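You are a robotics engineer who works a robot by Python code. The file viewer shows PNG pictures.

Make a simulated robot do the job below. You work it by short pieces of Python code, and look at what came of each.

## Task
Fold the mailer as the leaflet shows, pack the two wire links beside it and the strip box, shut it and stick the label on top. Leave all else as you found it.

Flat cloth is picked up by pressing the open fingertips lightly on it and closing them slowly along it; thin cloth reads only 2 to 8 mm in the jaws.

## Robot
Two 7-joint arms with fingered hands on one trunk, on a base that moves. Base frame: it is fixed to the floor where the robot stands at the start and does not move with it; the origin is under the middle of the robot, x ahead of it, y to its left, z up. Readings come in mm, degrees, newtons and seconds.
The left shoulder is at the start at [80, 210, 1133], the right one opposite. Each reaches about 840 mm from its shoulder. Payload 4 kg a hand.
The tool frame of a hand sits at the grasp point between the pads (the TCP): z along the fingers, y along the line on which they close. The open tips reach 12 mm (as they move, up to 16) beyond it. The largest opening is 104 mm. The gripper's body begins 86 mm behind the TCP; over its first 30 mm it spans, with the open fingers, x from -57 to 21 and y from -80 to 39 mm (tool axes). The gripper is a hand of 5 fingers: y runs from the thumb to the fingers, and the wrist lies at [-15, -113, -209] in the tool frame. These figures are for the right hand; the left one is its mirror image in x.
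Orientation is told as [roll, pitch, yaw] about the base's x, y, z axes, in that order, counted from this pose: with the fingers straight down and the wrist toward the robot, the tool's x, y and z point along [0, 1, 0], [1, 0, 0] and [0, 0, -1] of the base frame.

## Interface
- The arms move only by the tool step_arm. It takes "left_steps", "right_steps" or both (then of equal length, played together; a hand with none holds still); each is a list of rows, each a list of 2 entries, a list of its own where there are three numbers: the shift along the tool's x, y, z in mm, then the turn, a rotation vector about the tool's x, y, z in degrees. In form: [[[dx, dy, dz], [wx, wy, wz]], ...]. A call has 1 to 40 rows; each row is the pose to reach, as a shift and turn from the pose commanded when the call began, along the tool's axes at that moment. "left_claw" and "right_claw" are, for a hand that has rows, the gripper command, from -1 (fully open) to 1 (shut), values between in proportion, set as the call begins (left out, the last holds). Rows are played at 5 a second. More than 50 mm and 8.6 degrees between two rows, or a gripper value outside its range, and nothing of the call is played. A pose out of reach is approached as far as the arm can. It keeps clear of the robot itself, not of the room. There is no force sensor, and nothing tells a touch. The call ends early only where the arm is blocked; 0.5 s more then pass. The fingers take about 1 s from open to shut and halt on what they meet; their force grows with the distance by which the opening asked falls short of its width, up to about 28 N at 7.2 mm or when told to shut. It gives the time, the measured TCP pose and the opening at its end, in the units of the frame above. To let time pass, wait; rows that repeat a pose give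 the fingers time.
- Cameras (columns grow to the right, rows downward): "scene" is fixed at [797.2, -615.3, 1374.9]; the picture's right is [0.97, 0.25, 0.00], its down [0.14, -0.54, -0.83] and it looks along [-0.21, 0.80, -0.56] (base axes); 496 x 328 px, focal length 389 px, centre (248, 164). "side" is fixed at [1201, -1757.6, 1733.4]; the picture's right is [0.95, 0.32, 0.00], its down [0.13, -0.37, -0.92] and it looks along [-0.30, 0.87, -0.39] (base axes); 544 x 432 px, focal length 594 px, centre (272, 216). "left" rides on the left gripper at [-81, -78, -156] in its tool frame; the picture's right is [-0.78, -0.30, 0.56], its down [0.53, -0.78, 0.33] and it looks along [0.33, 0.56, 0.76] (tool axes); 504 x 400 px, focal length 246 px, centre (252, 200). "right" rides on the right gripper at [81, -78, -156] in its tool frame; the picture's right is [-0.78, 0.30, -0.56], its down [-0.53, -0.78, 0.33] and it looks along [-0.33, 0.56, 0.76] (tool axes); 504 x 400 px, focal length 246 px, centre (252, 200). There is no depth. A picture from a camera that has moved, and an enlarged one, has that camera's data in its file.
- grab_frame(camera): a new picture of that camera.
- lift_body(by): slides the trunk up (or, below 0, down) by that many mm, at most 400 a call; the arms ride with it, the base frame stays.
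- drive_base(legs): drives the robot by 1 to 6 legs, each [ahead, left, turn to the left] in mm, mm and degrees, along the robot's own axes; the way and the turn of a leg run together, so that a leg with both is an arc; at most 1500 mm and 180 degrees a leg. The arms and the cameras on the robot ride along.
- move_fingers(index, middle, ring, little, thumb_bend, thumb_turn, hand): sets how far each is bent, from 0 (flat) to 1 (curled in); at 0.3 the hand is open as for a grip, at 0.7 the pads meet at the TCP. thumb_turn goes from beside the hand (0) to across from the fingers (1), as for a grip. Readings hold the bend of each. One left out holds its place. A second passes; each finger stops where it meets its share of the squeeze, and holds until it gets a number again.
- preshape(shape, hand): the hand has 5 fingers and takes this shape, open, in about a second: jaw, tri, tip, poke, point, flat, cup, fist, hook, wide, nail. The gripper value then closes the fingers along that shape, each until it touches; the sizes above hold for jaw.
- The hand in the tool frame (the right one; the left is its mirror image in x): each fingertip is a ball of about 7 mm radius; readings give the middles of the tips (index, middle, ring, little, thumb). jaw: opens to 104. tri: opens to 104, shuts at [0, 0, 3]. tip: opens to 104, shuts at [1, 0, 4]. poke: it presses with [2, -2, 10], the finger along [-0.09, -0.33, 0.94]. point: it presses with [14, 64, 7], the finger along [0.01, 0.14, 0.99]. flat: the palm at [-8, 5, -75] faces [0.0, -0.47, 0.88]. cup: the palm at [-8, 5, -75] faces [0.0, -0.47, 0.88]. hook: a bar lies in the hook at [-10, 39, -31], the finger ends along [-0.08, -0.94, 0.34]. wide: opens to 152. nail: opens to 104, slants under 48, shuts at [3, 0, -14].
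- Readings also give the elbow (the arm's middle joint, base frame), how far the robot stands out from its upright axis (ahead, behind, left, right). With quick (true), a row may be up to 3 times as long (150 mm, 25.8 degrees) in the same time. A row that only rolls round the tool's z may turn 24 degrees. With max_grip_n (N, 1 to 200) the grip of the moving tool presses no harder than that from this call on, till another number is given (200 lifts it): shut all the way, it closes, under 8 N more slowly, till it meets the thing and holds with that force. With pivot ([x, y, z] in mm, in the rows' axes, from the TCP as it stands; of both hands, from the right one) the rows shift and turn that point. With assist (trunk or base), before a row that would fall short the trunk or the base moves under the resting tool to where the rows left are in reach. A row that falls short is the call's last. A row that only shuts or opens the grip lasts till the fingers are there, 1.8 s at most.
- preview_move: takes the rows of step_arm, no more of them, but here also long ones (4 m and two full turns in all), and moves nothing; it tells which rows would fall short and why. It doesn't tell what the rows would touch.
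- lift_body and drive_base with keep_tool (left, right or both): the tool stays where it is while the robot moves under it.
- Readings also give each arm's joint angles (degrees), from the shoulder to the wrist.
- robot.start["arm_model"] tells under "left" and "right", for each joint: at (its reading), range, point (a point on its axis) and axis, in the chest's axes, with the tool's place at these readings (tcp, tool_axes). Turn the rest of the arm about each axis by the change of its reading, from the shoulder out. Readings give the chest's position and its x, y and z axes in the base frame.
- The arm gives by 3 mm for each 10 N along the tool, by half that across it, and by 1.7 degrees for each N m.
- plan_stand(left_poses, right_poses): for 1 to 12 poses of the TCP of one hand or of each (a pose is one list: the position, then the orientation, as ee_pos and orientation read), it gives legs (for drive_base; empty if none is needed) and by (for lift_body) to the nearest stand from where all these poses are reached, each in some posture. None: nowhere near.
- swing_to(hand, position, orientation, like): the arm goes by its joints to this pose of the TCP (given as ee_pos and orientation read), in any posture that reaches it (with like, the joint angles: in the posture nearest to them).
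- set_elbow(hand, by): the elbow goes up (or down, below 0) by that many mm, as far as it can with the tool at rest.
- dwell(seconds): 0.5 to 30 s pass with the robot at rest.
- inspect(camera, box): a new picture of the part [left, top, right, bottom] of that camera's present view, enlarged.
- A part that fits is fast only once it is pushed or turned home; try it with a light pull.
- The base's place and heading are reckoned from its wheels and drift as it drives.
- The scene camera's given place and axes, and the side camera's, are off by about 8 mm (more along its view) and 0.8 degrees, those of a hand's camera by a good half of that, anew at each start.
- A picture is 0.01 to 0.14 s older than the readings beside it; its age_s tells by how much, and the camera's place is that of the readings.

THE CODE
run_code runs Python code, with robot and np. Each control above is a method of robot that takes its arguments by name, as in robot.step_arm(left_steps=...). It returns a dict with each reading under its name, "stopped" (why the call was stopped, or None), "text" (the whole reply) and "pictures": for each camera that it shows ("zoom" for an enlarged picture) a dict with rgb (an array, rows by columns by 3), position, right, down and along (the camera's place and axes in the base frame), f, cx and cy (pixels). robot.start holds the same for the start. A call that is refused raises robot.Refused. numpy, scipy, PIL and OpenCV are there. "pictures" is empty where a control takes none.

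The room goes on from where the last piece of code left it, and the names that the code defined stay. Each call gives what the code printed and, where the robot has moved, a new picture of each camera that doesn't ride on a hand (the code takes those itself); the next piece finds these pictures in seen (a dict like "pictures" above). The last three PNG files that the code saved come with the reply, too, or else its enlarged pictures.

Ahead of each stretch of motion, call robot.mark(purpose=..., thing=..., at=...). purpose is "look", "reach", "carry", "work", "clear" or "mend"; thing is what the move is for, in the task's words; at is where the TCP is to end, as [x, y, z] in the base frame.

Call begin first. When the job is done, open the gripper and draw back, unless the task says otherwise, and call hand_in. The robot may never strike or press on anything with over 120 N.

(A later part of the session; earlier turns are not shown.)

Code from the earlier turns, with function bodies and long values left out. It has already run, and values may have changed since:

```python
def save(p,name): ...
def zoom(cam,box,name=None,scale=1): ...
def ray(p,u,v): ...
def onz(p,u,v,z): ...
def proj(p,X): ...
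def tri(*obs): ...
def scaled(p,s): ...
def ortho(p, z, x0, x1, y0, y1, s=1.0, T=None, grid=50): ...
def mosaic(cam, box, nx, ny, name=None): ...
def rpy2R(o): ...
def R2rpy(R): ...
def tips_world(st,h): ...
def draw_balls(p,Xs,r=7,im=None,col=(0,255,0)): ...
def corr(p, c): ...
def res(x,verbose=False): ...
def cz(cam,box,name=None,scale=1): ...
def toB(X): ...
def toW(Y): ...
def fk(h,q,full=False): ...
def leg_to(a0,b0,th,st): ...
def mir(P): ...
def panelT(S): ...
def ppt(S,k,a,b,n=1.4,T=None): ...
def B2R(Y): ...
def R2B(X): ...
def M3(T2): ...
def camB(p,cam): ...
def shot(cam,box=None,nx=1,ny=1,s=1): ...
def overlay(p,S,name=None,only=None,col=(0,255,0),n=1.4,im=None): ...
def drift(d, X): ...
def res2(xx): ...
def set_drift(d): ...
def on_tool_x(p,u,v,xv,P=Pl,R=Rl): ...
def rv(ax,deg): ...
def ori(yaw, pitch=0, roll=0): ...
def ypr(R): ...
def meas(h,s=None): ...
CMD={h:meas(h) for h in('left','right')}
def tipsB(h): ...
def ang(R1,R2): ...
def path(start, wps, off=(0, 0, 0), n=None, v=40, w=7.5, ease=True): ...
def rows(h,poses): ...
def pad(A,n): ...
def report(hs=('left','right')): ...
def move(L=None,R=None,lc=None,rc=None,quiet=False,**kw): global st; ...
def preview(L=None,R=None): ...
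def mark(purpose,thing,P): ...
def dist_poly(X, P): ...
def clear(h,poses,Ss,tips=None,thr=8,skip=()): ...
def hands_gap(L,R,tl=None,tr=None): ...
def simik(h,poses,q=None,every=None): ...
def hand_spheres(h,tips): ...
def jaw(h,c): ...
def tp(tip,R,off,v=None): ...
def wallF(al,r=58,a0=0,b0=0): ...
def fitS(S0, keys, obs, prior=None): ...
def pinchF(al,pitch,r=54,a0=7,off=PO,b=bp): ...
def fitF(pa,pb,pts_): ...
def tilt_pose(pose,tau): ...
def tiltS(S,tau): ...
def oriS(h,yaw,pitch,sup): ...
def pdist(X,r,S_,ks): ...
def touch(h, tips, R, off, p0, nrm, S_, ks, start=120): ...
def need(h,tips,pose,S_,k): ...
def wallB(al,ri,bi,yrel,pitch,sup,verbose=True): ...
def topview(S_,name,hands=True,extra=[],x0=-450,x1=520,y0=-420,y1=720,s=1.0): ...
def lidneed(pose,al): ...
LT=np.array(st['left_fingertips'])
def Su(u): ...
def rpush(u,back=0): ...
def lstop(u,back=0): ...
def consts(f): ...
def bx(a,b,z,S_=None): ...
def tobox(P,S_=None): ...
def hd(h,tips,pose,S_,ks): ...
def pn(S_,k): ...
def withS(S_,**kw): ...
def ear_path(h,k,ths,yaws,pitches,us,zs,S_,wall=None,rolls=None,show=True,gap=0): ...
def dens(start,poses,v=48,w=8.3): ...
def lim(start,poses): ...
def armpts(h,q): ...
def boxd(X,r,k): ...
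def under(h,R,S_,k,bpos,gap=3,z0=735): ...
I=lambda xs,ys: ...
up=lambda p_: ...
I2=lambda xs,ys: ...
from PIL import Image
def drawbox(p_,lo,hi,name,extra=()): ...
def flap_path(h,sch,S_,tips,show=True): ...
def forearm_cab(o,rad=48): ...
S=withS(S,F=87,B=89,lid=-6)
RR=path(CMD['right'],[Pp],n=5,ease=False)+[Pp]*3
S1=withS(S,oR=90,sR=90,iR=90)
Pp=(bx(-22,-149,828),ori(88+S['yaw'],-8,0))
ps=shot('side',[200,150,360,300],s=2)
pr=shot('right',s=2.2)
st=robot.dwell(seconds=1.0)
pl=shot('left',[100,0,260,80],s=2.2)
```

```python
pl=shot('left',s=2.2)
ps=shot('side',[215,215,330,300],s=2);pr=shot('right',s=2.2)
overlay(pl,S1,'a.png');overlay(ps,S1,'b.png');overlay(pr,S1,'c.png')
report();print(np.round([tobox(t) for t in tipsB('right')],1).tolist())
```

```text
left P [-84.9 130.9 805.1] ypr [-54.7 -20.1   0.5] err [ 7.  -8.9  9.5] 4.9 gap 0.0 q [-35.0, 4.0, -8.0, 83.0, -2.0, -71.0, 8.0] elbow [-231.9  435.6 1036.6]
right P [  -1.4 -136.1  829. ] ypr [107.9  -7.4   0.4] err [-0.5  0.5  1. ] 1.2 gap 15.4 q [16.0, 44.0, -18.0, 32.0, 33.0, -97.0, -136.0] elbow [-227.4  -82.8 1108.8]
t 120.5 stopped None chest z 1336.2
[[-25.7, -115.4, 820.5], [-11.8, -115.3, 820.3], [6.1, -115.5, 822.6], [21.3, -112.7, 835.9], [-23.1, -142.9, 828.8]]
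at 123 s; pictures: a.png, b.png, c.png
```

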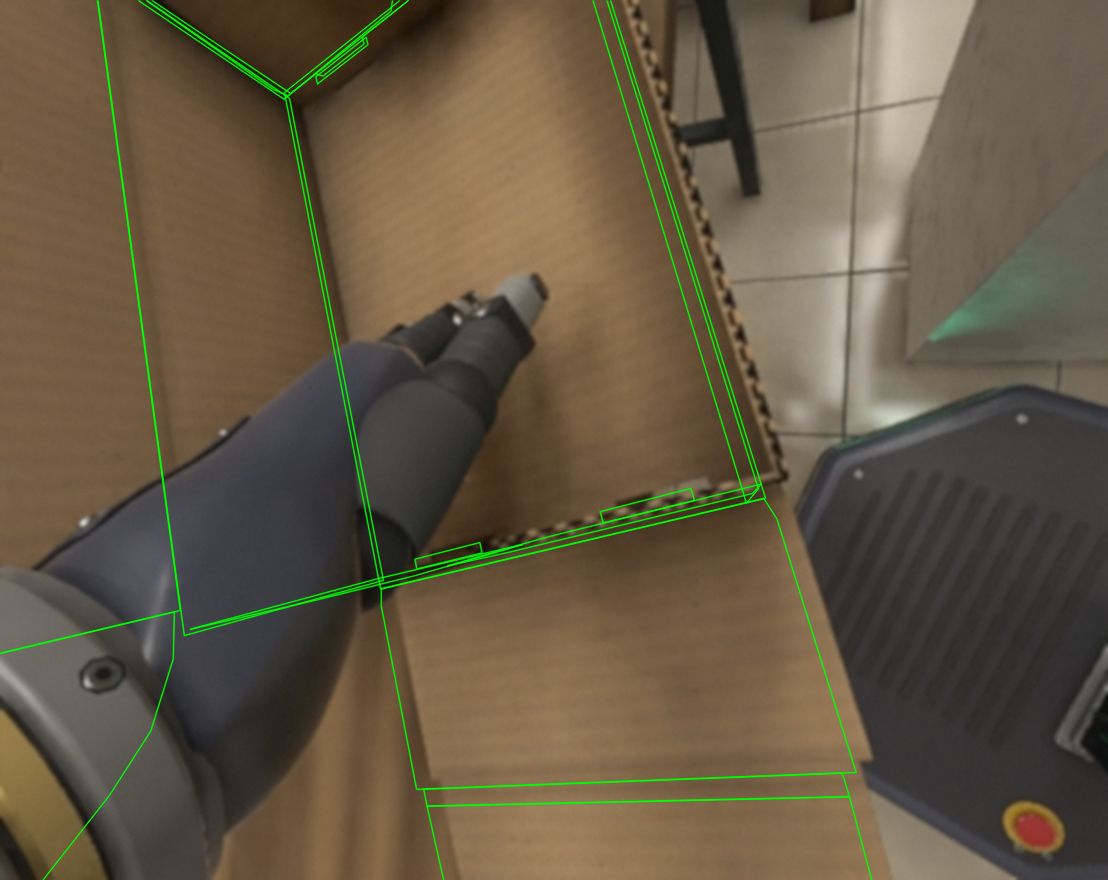

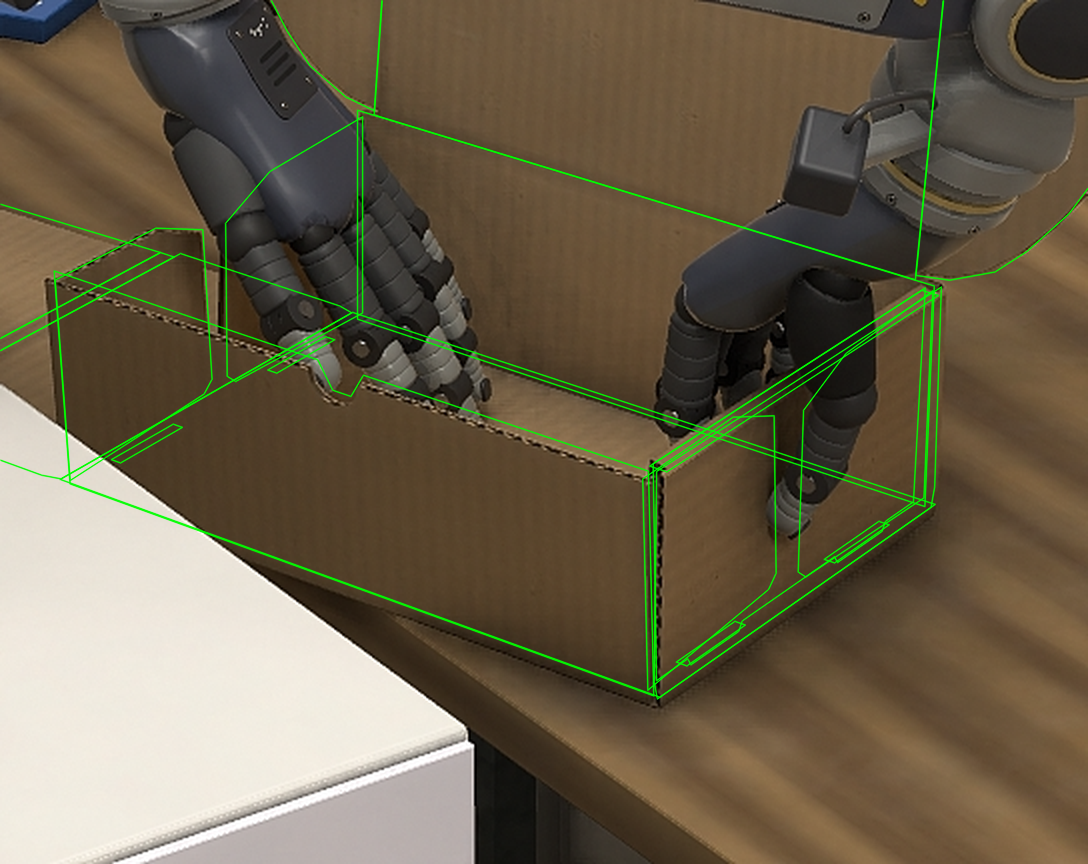

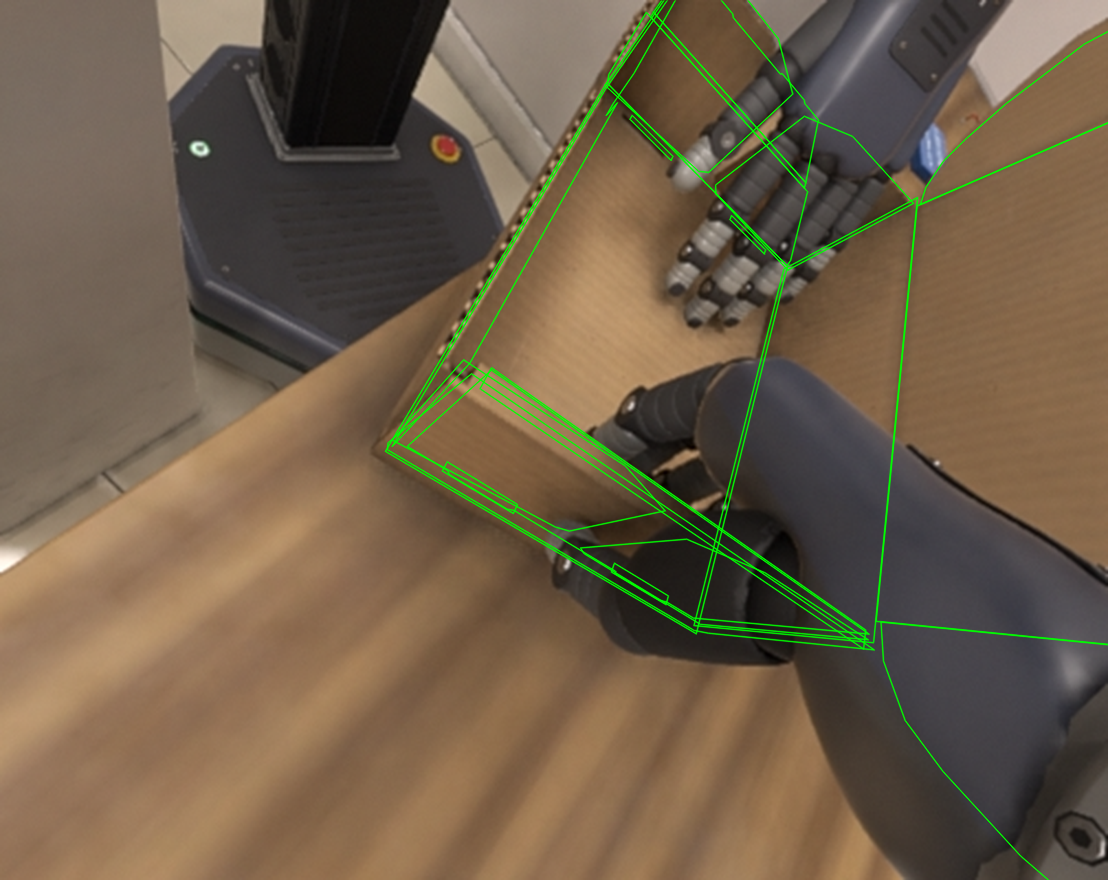

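```python
def fresh():
    global st
    g=robot.grab_frame(camera='scene')
    for k,v in g.items():
        if k not in ('pictures','text'): st[k]=v
    return g
g=fresh();print([k for k in g][:40])
report();print(st['right_fingertips'],st['right_bend']);print(np.round([tobox(t) for t in tipsB('right')],1).tolist())
pl=shot('left',s=2.2);pr=shot('right',s=2.2)
obs=[(pl,'oL',-88,221,872,760),(pl,'oL',88,221,436,781),(pr,'F',-86.5,-133.5,372,452,-1.5),(ps,'F',-86.5,-133.5,658,707,-1.5),(ps,'F',-174.2,130,47,279,0),(pl,'F',-174.2,130,783,476,0)]
S2=fitS(S1,['a','b','yaw','F'],obs)
pz=shot('left',[110,0,210,70],s=2.2)
overlay(pz,S2,'a.png',only=['base'])
```

```text
['stopped', 'text', 'taken', 'pictures']
left P [-84.9 130.9 805.1] ypr [-54.7 -20.1   0.5] err [ 7.  -8.9  9.5] 4.9 gap 0.0 q [-35.0, 4.0, -8.0, 83.0, -2.0, -71.0, 8.0] elbow [-231.9  435.6 1036.6]
right P [  -1.4 -136.1  829. ] ypr [107.9  -7.4   0.4] err [-0.5  0.5  1. ] 1.2 gap 15.4 q [16.0, 44.0, -18.0, 32.0, 33.0, -97.0, -136.0] elbow [-227.4  -82.8 1108.8]
t 120.5 stopped None chest z 1336.2
[[3.9, 33.7, 4.2], [-10.0, 34.1, 4.3], [-27.9, 33.9, 1.9], [-43.0, 35.2, -11.8], [0.9, 5.4, -0.5]] [0.49, 0.48, 0.49, 0.51, 0.8, 1.0]
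[[-25.7, -115.4, 820.5], [-11.8, -115.3, 820.3], [6.1, -115.5, 822.6], [21.3, -112.7, 835.9], [-23.1, -142.9, 828.8]]
{'a': -31.2, 'b': 7.9, 'yaw': 19.3, 'F': 86.2, 'B': 89, 'lid': -6, 'wL': 0, 'eBL': 89.6, 'eFL': 90.0, 'eBR': 90, 'eFR': 92.0, 'oR': 90, 'sR': 90, 'iR': 90} res [1.2, 11.1, 2.3, 2.9, 2.0, 0.6]
at 123 s; pictures: a.png
```

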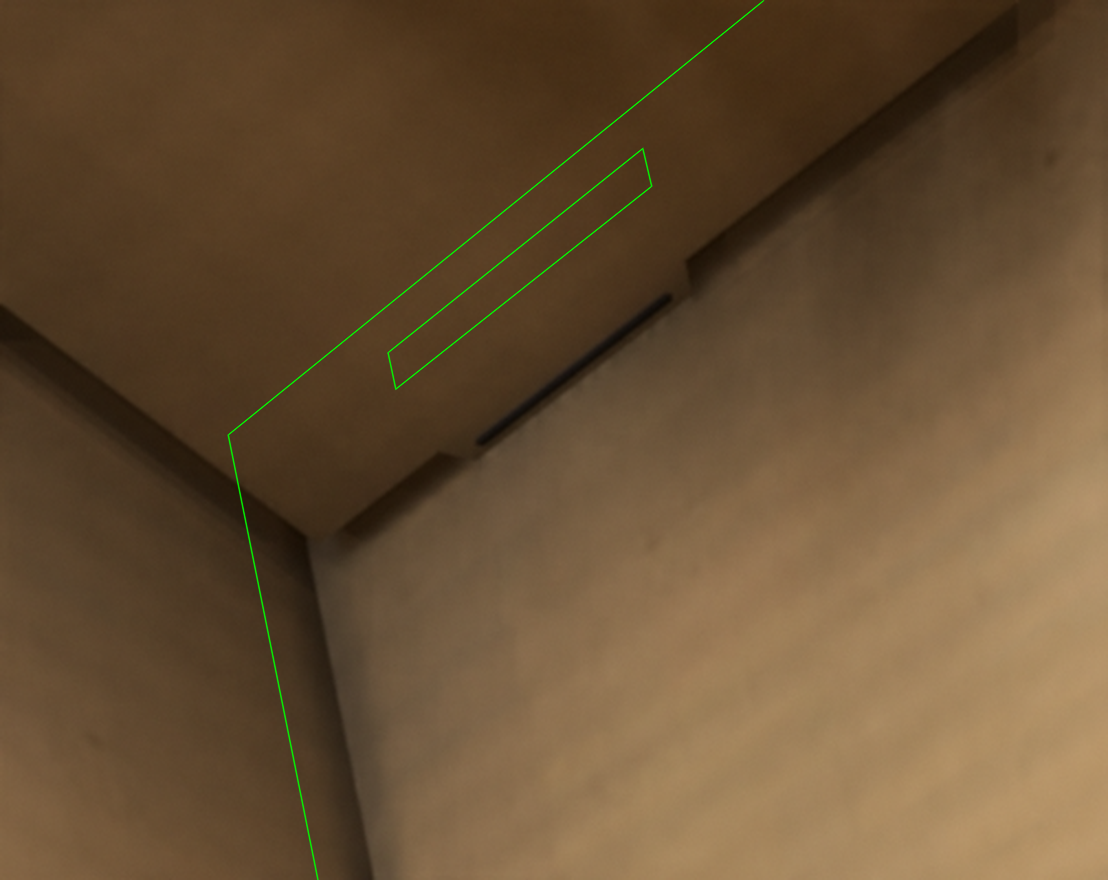

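```python
S1=dict(S2);S=withS(S,a=S2['a'],b=S2['b'],yaw=S2['yaw'],F=86.5)
print(np.round(tobox(onz(pz,480,442,784)),1),np.round(tobox(onz(pz,670,297,784)),1))
st=robot.move_fingers(index=0.72,middle=0.72,ring=0.72,little=0.7,thumb_bend=0.9,hand='right')
report();print(st['right_fingertips'],st['right_bend']);print(np.round([tobox(t) for t in tipsB('right')],1).tolist())
pz=shot('left',[110,0,210,70],s=2.2)
overlay(pz,S1,'a.png',only=['base'])
```

```text
[  53.7 -110.7  784. ] [  28.1 -110.6  784. ]
left P [-85.2 131.5 804.7] ypr [-55.1 -20.1   0.4] err [ 6.7 -8.4  9.1] 4.9 gap 0.0 q [-35.0, 4.0, -8.0, 84.0, -2.0, -70.0, 8.0] elbow [-230.9  435.7 1037.1]
right P [  -1.6 -135.8  828. ] ypr [108.9  -7.6   0.3] err [-0.7  0.8  0. ] 2.1 gap 9.2 q [16.0, 44.0, -18.0, 32.0, 33.0, -97.0, -137.0] elbow [-227.4  -82.8 1108.8]
t 123.9 stopped None chest z 1336.5
[[7.7, 28.1, 6.9], [-11.2, 28.3, 5.8], [-29.7, 27.3, 1.9], [-45.6, 23.5, -11.6], [5.9, 7.2, -4.5]] [0.51, 0.53, 0.54, 0.58, 0.76, 1.0]
[[-27.1, -118.4, 817.5], [-8.2, -118.2, 818.5], [10.3, -118.8, 822.4], [26.3, -120.9, 836.2], [-25.4, -137.6, 831.5]]
at 124 s; pictures: scene, side, a.png
```

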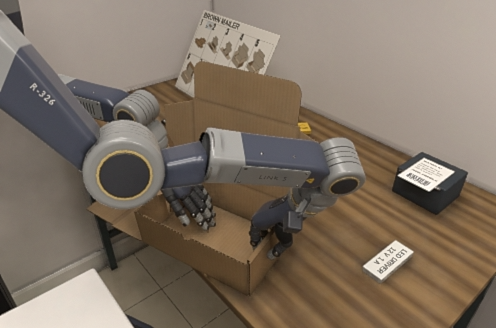

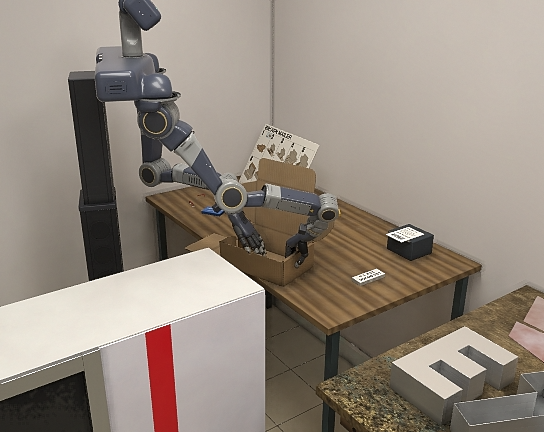

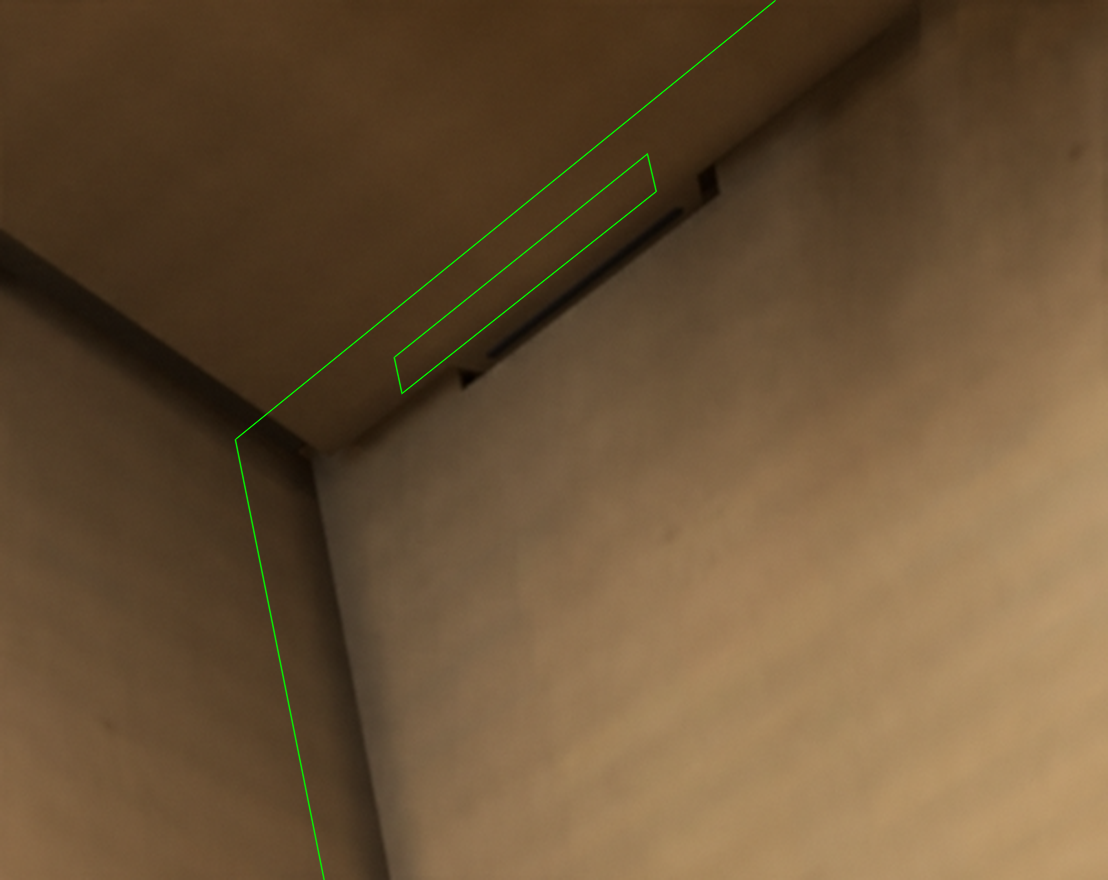

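```python
Rm=CMD['right']
R1=[Rm,(Rm[0]+[0,0,4],Rm[1])]+path((Rm[0]+[0,0,4],Rm[1]),[(bx(-16,-138,868),ori(84+S['yaw'],-5,0)),(bx(-8,-112,900),ori(80+S['yaw'],-3,0))],n=4)
mark('clear','mailer: right side wall',R1[-1][0])
move([CMD['left']],R1,rc=-0.25)
print(st['right_fingertips'],st['right_bend'])
pl=shot('left',s=2.2);pz=shot('left',[110,0,250,90],s=2.2);pr=shot('right',s=2.2)
overlay(pl,S1,'a.png');Image.fromarray(pz['rgb']).save('b.png');overlay(pr,S1,'c.png')
```

```text
left P [-87.1 132.1 804.7] ypr [-55.1 -20.2   0.4] err [ 4.8 -7.8  9.1] 4.8 gap 0.0 q [-35.0, 4.0, -8.0, 84.0, -2.0, -70.0, 8.0] elbow [-230.9  435.7 1037.1]
right P [  -1.3 -100.1  901.2] ypr [99.3 -3.1  0.2] err [0.5 0.3 1.2] 0.2 gap 95.4 q [16.0, 40.0, -13.0, 52.0, 37.0, -110.0, -120.0] elbow [-240.8  -69.8 1092.8]
t 126.8 stopped None chest z 1336.5
[[5.7, 55.2, 4.1], [-10.4, 53.8, 4.2], [-28.3, 55.3, -0.5], [-41.9, 53.9, -18.2], [0.4, -55.6, 2.8]] [0.33, 0.34, 0.33, 0.33, 0.34, 0.98]
at 127 s; pictures: scene, side, a.png, b.png, c.png
```

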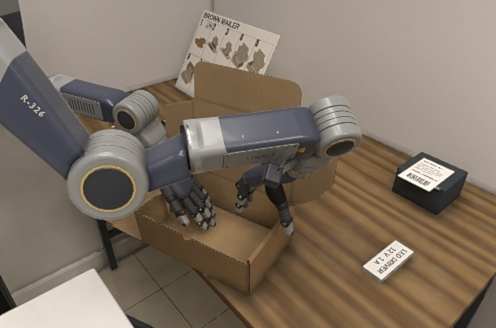

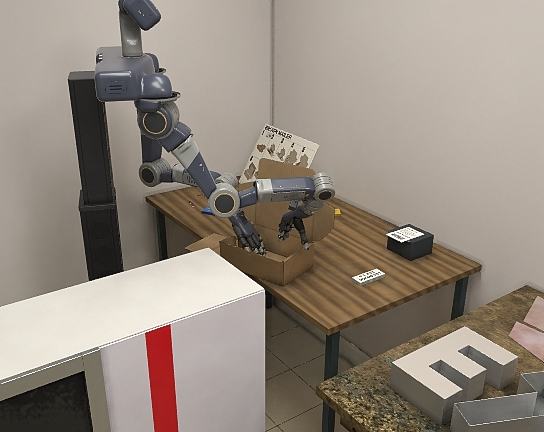

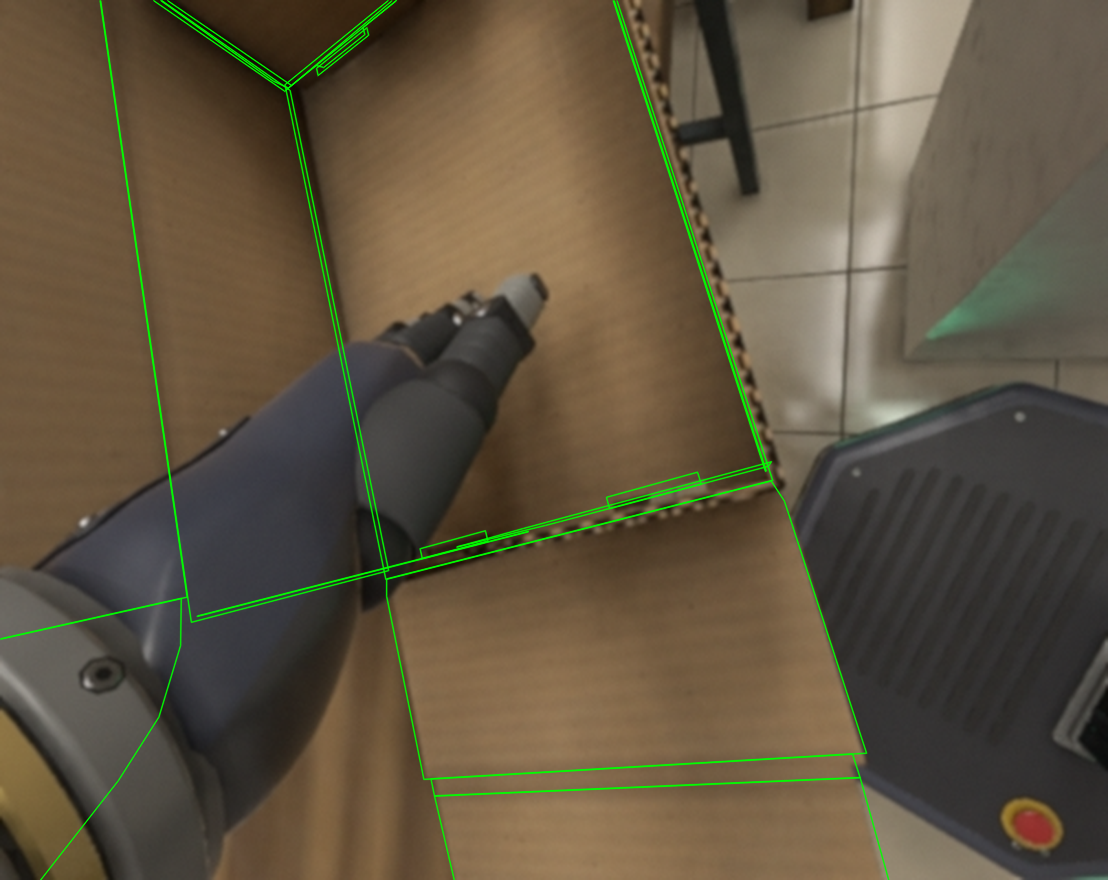

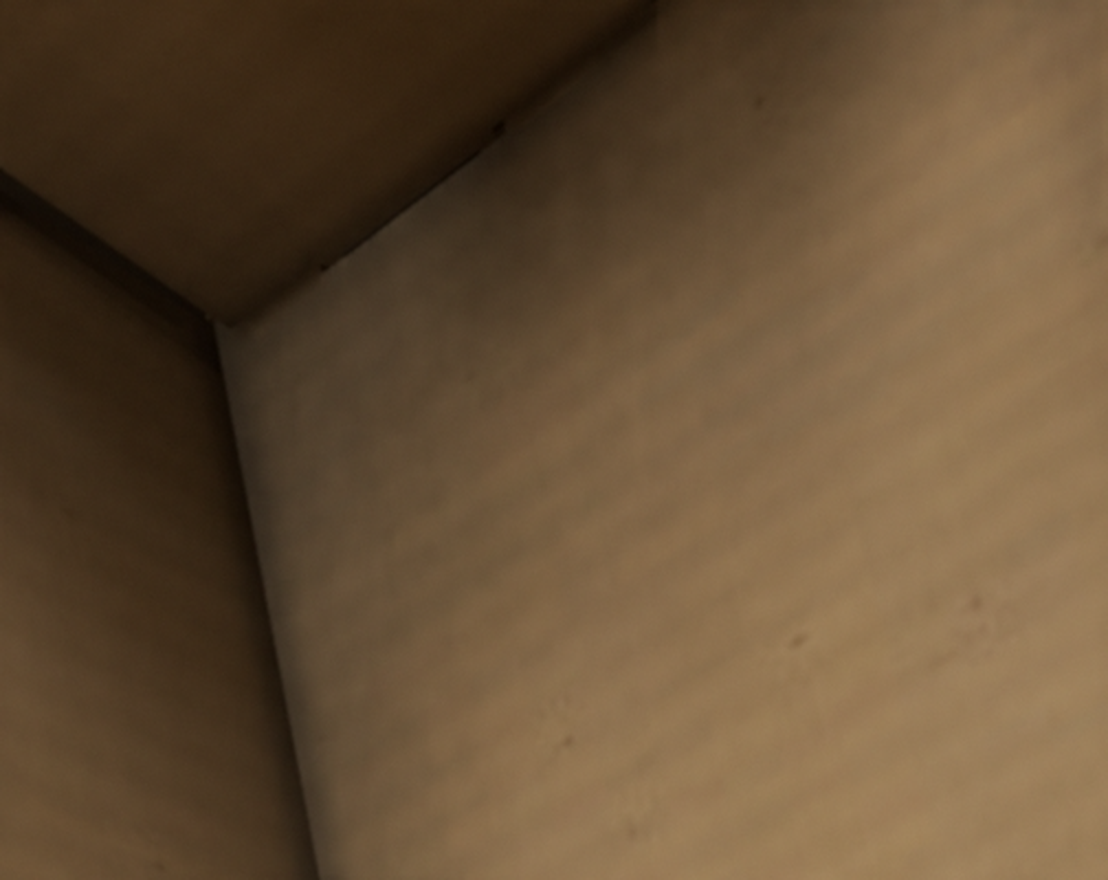

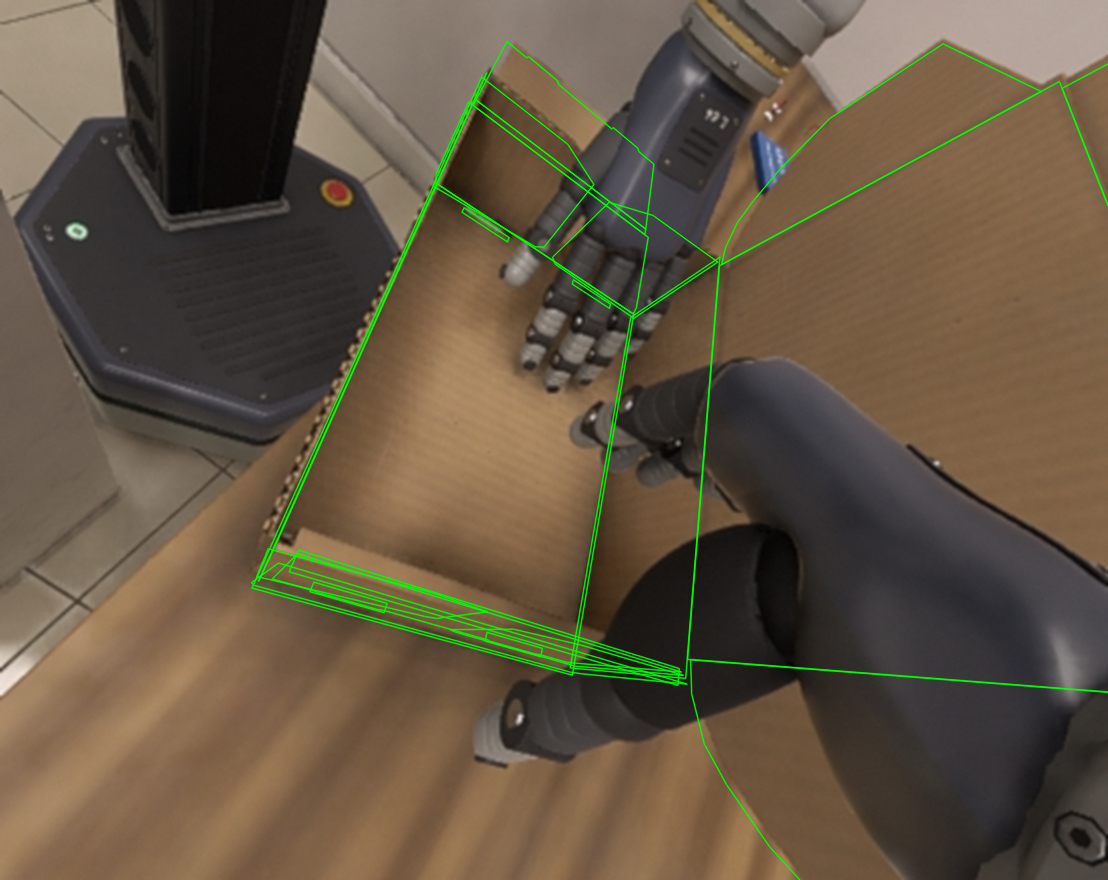

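```python
ps=shot('side',[170,130,400,320],s=2);p=shot('scene',[70,40,400,328],s=2.5)
obs=[(pl,'oL',-88,221,866,763),(pl,'F',-174.2,130,781,483,0),(pr,'F',-86.5,-133.5,253,580,-1.5),(pr,'iL',-80.6,312.3,506,40),(pr,'base',-28,126.4,507,238),(pr,'F',-174.2,-130,268,527,0),(pl,'base',85,-125,294,89)]
S2=fitS(S1,['a','b','yaw','F'],obs)
overlay(p,S2,'a.png');overlay(ps,S2,'b.png')
S=dict(S2)
RJ=np.array(st['right_fingertips'])
LTa=np.array(LT);LTa[1]=[10.5,106,-20]
sch=[(0,0,128,-48,80,12,0),(9,0,126,-48,80,11,0),(18,0,124,-46,80,10,0),(28,2,122,-42,80,8,0),(39,4,120,-36,80,6,0),(50,6,120,-30,80,4,0),(61,8,120,-25,80,2,0),(72,10,122,-20,80,0,0),(82,16,130,-16,80,-2,0),(89,34,148,-14,80,-5,0),
(90,58,158,-14,82,-9,0),(90,78,166,-14,85,-13,0),(90,95,172,-14,88,-17,0)]
FP,FS=flap_path('left',sch,S,LTa)
```

```text
{'a': -32.2, 'b': 10.3, 'yaw': 19.1, 'F': 85.7, 'B': 89, 'lid': -6, 'wL': 0, 'eBL': 89.6, 'eFL': 90.0, 'eBR': 90, 'eFR': 92.0, 'oR': 90, 'sR': 90, 'iR': 90} res [1.3, 0.7, 3.5, 3.1, 2.9, 14.4, 11.1]
(0, 0, 128) middle 3 c [-58. 319. 771.] tip [-48. 262. 741.] tab 23.2 cab 310.1 index_tip {}
(9, 0, 126) middle 3 c [-58. 320. 801.] tip [-48. 263. 770.] tab 23.6 cab 311.1 index_tip {}
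(18, 0, 124) middle 3 c [-56. 315. 831.] tip [-46. 258. 799.] tab 32.7 cab 308.8 index_tip {}
(28, 2, 122) middle 4 c [-50. 294. 858.] tip [-42. 247. 829.] tab 51.9 cab 302.6 index_tip {}
(39, 4, 120) middle_tip 10 c [-36. 231. 852.] tip [-36. 231. 852.] tab 70.6 cab 295.0 index_tip {}
(50, 6, 120) middle_tip 10 c [-30. 215. 870.] tip [-30. 215. 870.] tab 85.9 cab 288.0 index_tip {}
(61, 8, 120) middle_tip 10 c [-25. 196. 885.] tip [-25. 196. 885.] tab 98.6 cab 277.9 thumb_tip {}
(72, 10, 122) middle_tip 10 c [-20. 174. 898.] tip [-20. 174. 898.] tab 110.5 cab 264.8 thumb_tip {}
(82, 16, 130) middle_tip 10 c [-16. 149. 911.] tip [-16. 149. 911.] tab 124.4 cab 249.9 thumb_tip {}
(89, 34, 148) middle_tip 10 c [-14. 111. 925.] tip [-14. 111. 925.] tab 138.1 cab 227.9 thumb_tip {}
(90, 58, 158) middle_tip 10 c [-14.  81. 916.] tip [-14.  81. 916.] tab 128.9 cab 214.0 thumb_tip {}
(90, 78, 166) middle_tip 10 c [-14.  61. 898.] tip [-14.  61. 898.] tab 110.5 cab 208.2 thumb_tip {}
(90, 95, 172) middle_tip 10 c [-14.  50. 875.] tip [-14.  50. 875.] tab 88.3 cab 206.6 thumb_tip {}
at 127 s; pictures: a.png, b.png
```

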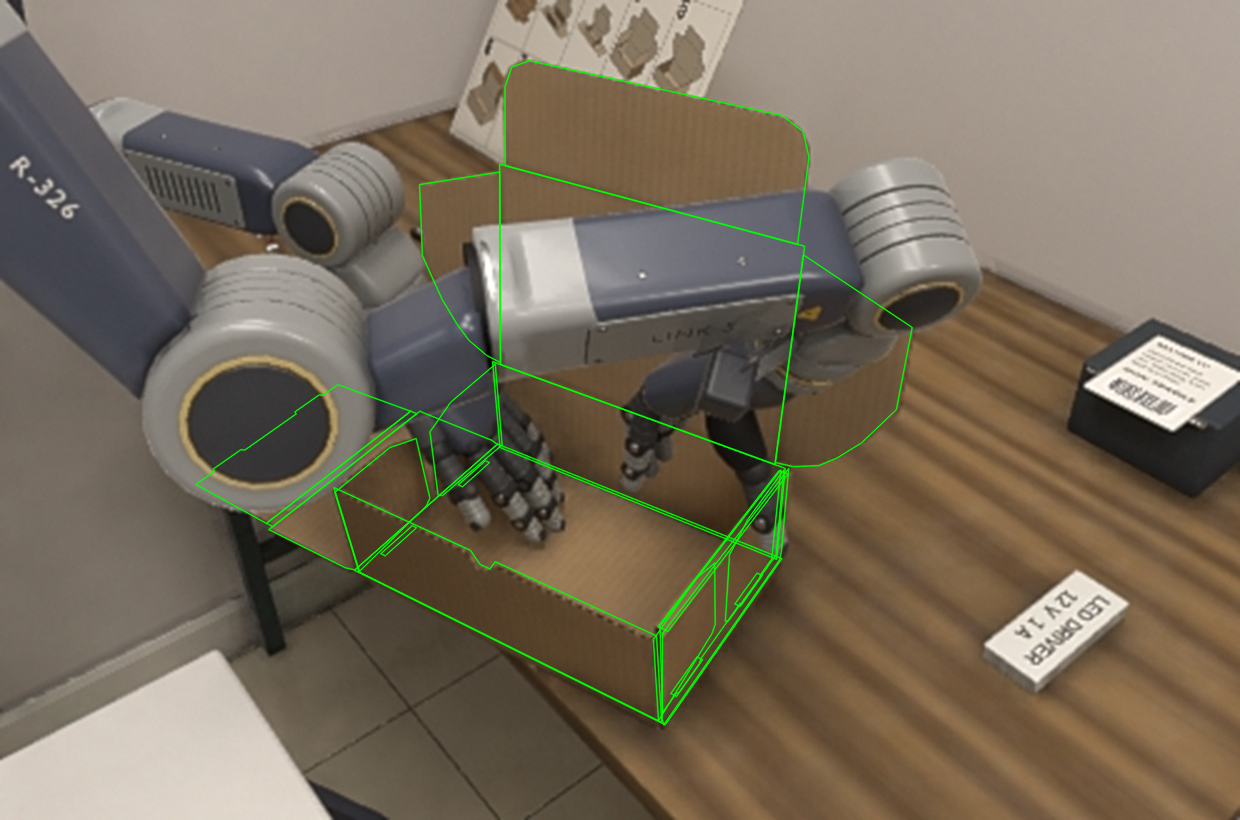

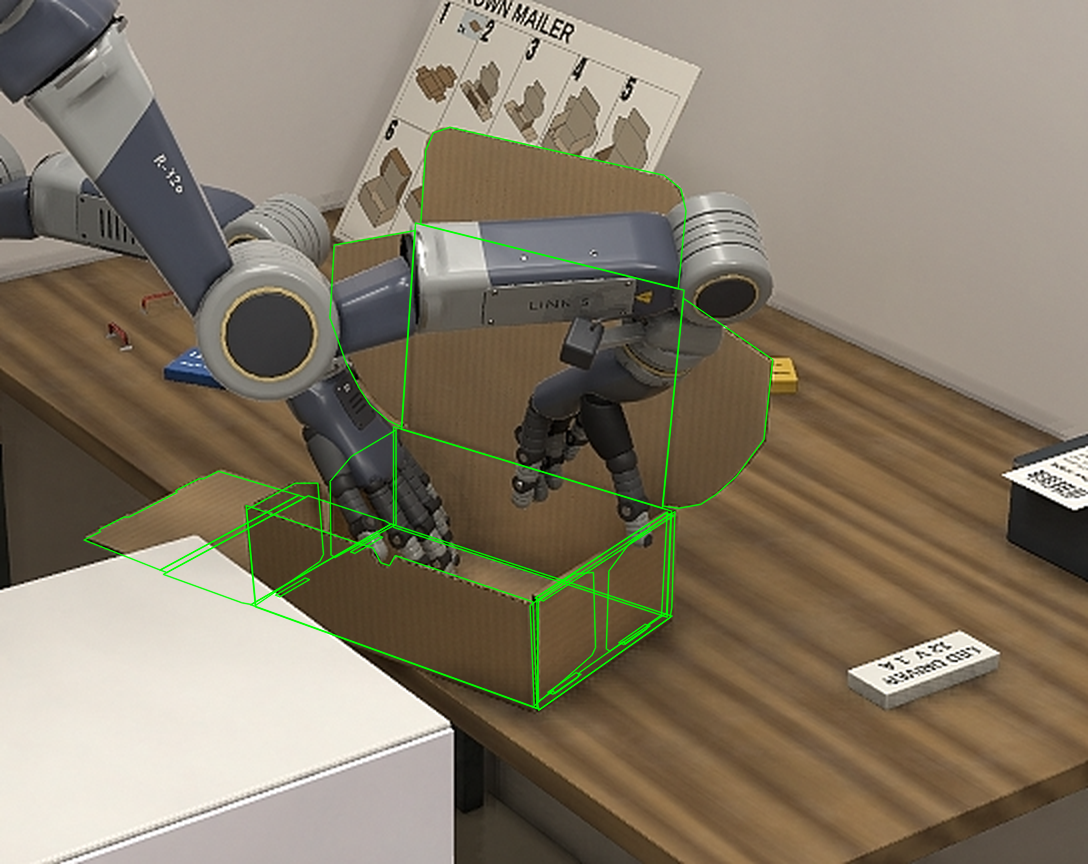

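```python
sch=[(0,0,130,-48,80,10,0),(9,0,128,-48,80,10,0),(18,0,125,-46,80,9,0),(28,2,122,-42,80,8,0),(39,4,118,-36,80,6,0),(50,6,116,-30,80,4,0),(61,7,116,-25,80,2,0),(72,9,118,-20,80,0,0),(83,15,128,-17,80,-2,0),(89,34,147,-15,80,-5,0),
(90,57,157,-14,82,-9,0),(90,76,164,-14,85,-13,0),(90,93,169,-14,88,-17,0)]
FP,FS=flap_path('left',sch,S,LTa,show=False)
LMa=LTa[1];Y=S['yaw']
Lm=meas('left');t0=tobox(Lm[0]+Lm[1]@LMa);print(t0)
Rs=FP[0][1];ts=FP[0][0]+Rs@LMa;ax=Rs@np.array([0,0.77,0.64])
L1=[(Lm[0]+[0,0,3],Lm[1])]
L1+=path(L1[0],[tp(bx(24,52,850),ori(-56,-18,0),LMa),tp(bx(8,110,892),ori(-57,-12,0),LMa),tp(bx(-20,220,872),ori(-59,-3,0),LMa),tp(bx(-54,325,808),ori(-60,7,0),LMa),tp(ts-ax*68+[0,0,-6],Rs,LMa),tp(ts+[0,0,-4],Rs,LMa)],off=LMa,v=42)
print(len(L1),lim(CMD['left'],L1))
nm_,Cl,rl=hand_spheres('left',LTa)
print([round(pdist(P+Cl@R.T,rl,S,['oL','sL','iL']),1) for P,R in L1])
clear('left',L1,S,tips=LTa,thr=15,skip=('base','oL','sL','iL','table'))
Rpin=(bx(-12,-40,779),ori(80+Y,0,0))
R1=[CMD['right']]*2+path(CMD['right'],[(bx(-11,-60,895),ori(80+Y,-1,0)),(bx(-12,-41,850),ori(80+Y,0,0)),(bx(-12,-40,800),ori(80+Y,0,0)),Rpin],n=8)
clear('right',R1,S,tips=RJ,thr=15,skip=('base','table'))
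hands_gap(L1+FP,R1,LTa,RJ)
clear('right',[(Rpin[0]+[0,0,8],Rpin[1])]*len(FS),FS,tips=RJ,thr=30,skip=('base','table'))
o=simik('left',L1+FP,every=3)
preview(L1+FP,R1)
```

```text
[ 27.2  33.6 786.9]
14 [47.   4.8]
[np.float64(66.4), np.float64(84.7), np.float64(97.6), np.float64(105.2), np.float64(101.6), np.float64(96.2), np.float64(87.7), np.float64(77.7), np.float64(62.8), np.float64(43.2), np.float64(21.3), np.float64(2.1), np.float64(13.7), np.float64(3.7)]
left near: {'B': (14.9, 'little_tip', 0)}
right near: {}
hands (49.5, 'middle_tip', 'index', 26)
right near: {'eFR': (23.8, 'thumb', 0), 'oR': (29.7, 'thumb', 12), 'sR': (25.7, 'cuff', 12), 'iR': (22.7, 'thumb', 12)}
left 0 q [-35.0, 4.0, -8.0, 84.0, -2.0, -71.0, 8.0] elb [-233.8  434.8 1036.1] wr [ -95.7  167.8 1043.4] e 0.0
left 3 q [-34.0, -12.0, -7.0, 112.0, -3.0, -78.0, 4.0] elb [-280.   499.2 1046.8] wr [-138.7  244.9 1122.8] e 0.0
left 6 q [-36.0, -46.0, -4.0, 121.0, -4.0, -43.0, 2.0] elb [-362.4  624.4 1142.4] wr [-213.1  370.  1084.3] e 0.0
left 9 q [-35.0, -65.0, -3.0, 104.0, -6.0, 2.0, 2.0] elb [-394.7  663.9 1227.7] wr [-290.3  488.8 1006.8] e 0.0
left 12 q [-33.0, -50.0, -3.0, 76.0, -7.0, 21.0, 1.0] elb [-379.8  629.3 1160.1] wr [-303.6  501.6  898.9] e 0.0
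left 15 q [-34.0, -49.0, -4.0, 83.0, -7.0, 12.0, 2.0] elb [-376.   626.5 1154. ] wr [-281.4  464.5  919. ] e 0.0
left 18 q [-37.0, -55.0, -4.0, 108.0, -7.0, -11.0, 3.0] elb [-375.1  647.6 1178.5] wr [-253.3  425.8 1016.2] e 0.0
left 21 q [-39.0, -44.0, -4.0, 120.0, -4.0, -39.0, 2.0] elb [-348.6  624.5 1134.2] wr [-210.9  362.3 1082.6] e 0.0
left 24 q [-38.0, -14.0, -6.0, 117.0, -2.0, -75.0, 1.0] elb [-281.5  509.8 1049.6] wr [-153.7  252.2 1137.5] e 0.0
left 26 q [-37.0, -1.0, -5.0, 104.0, 2.0, -83.0, -7.0] elb [-249.   456.8 1037.3] wr [-114.5  202.2 1123.4] e 0.0
every row is in reach
left fingertips at the last pose, as now bent (base frame): [[522.0, -76.0, 885.0], [535.0, -56.0, 878.0], [533.0, -34.0, 885.0], [523.0, -7.0, 903.0], [484.0, -97.0, 919.0]]
right fingertips at the last pose, as now bent (base frame): [[573.0, -62.0, 776.0], [581.0, -47.0, 776.0], [588.0, -31.0, 780.0], [595.0, -19.0, 798.0], [674.0, -105.0, 777.0]]
at 127 s; pictures: scene, side
```

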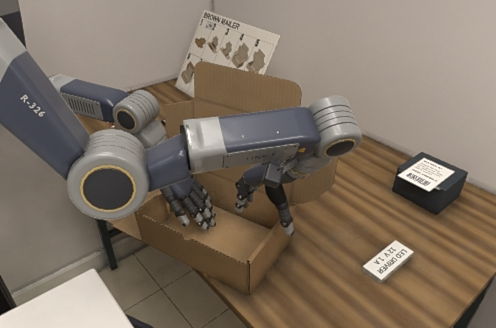

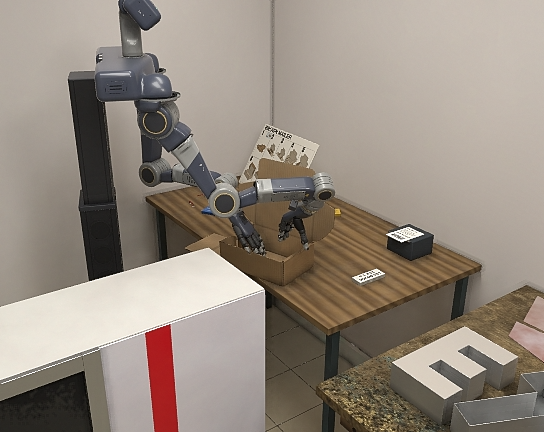

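```python
L1=[(Lm[0]+[0,0,3],Lm[1])]
L1+=path(L1[0],[tp(bx(24,52,850),ori(-56,-19,0),LMa),tp(bx(8,110,892),ori(-57,-17,0),LMa),tp(bx(-20,225,865),ori(-59,-11,0),LMa),tp(bx(-54,332,806),ori(-60,1,0),LMa),tp(ts-ax*76+[0,0,-9],ori(-61,7,0),LMa),tp(ts+[0,0,-4],Rs,LMa)],off=LMa,v=42)
print(len(L1),lim(CMD['left'],L1))
dd=[round(pdist(P+Cl@R.T,rl,S,['oL','sL','iL']),1) for P,R in L1];print(dd)
o=simik('left',L1,every=100);print([int(x[0][1]) for x in o])
if min(dd[:-1])>6:
    mark('reach','mailer: left side wall',L1[-1][0])
    move(dens(CMD['left'],L1),R1)
    print(st['right_fingertips'],st['right_bend'])
    print(np.round([tobox(t) for t in tipsB('right')],1).tolist())
    p=shot('scene',[70,40,400,328],s=2.5);pl=shot('left',s=2.2);pr=shot('right',s=2.2)
    overlay(p,S,'a.png');overlay(pl,S,'b.png');overlay(pr,S,'c.png')
```

```text
15 [46.8  4.8]
[np.float64(66.4), np.float64(84.5), np.float64(97.3), np.float64(104.9), np.float64(102.2), np.float64(95.7), np.float64(85.8), np.float64(74.8), np.float64(62.5), np.float64(47.2), np.float64(30.4), np.float64(13.9), np.float64(11.4), np.float64(14.5), np.float64(3.7)]
left 0 q [-35.0, 4.0, -8.0, 84.0, -2.0, -71.0, 8.0] elb [-233.8  434.8 1036.1] wr [ -95.7  167.8 1043.4] e 0.0
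left 14 q [-33.0, -43.0, -4.0, 74.0, -6.0, 16.0, 1.0] elb [-366.1  610.3 1131.7] wr [-281.   463.3  883.6] e 0.0
[3, 2, 0, -6, -15, -25, -37, -47, -57, -64, -66, -62, -56, -50, -43]
left P [-224.5  324.4  697. ] ypr [-61.2   9.9  -0.1] err [-2.5 -2.2 -0.3] 0.3 gap 0.0 q [-33.0, -43.0, -4.0, 74.0, -6.0, 16.0, 0.0] elbow [-364.5  609.4 1130.4]
right P [-28.2 -31.9 792.7] ypr [99.4  1.3 -1. ] err [ 2.3 -0.4 13.7] 1.7 gap 93.8 q [12.0, 30.0, -13.0, 43.0, 39.0, -94.0, -126.0] elbow [-265.8  -38.4 1067.7]
t 130.3 stopped None chest z 1336.4
[[6.1, 54.3, 3.3], [-9.4, 55.2, 3.7], [-28.3, 55.3, -0.5], [-41.9, 53.9, -18.2], [0.4, -55.6, 2.8]] [0.34, 0.33, 0.33, 0.33, 0.33, 0.97]
[[-6.9, 13.5, 790.5], [8.6, 11.8, 790.4], [27.1, 8.6, 794.9], [39.9, 4.6, 812.8], [-19.6, -95.8, 788.6]]
at 130 s; pictures: scene, side, a.png, b.png, c.png
```

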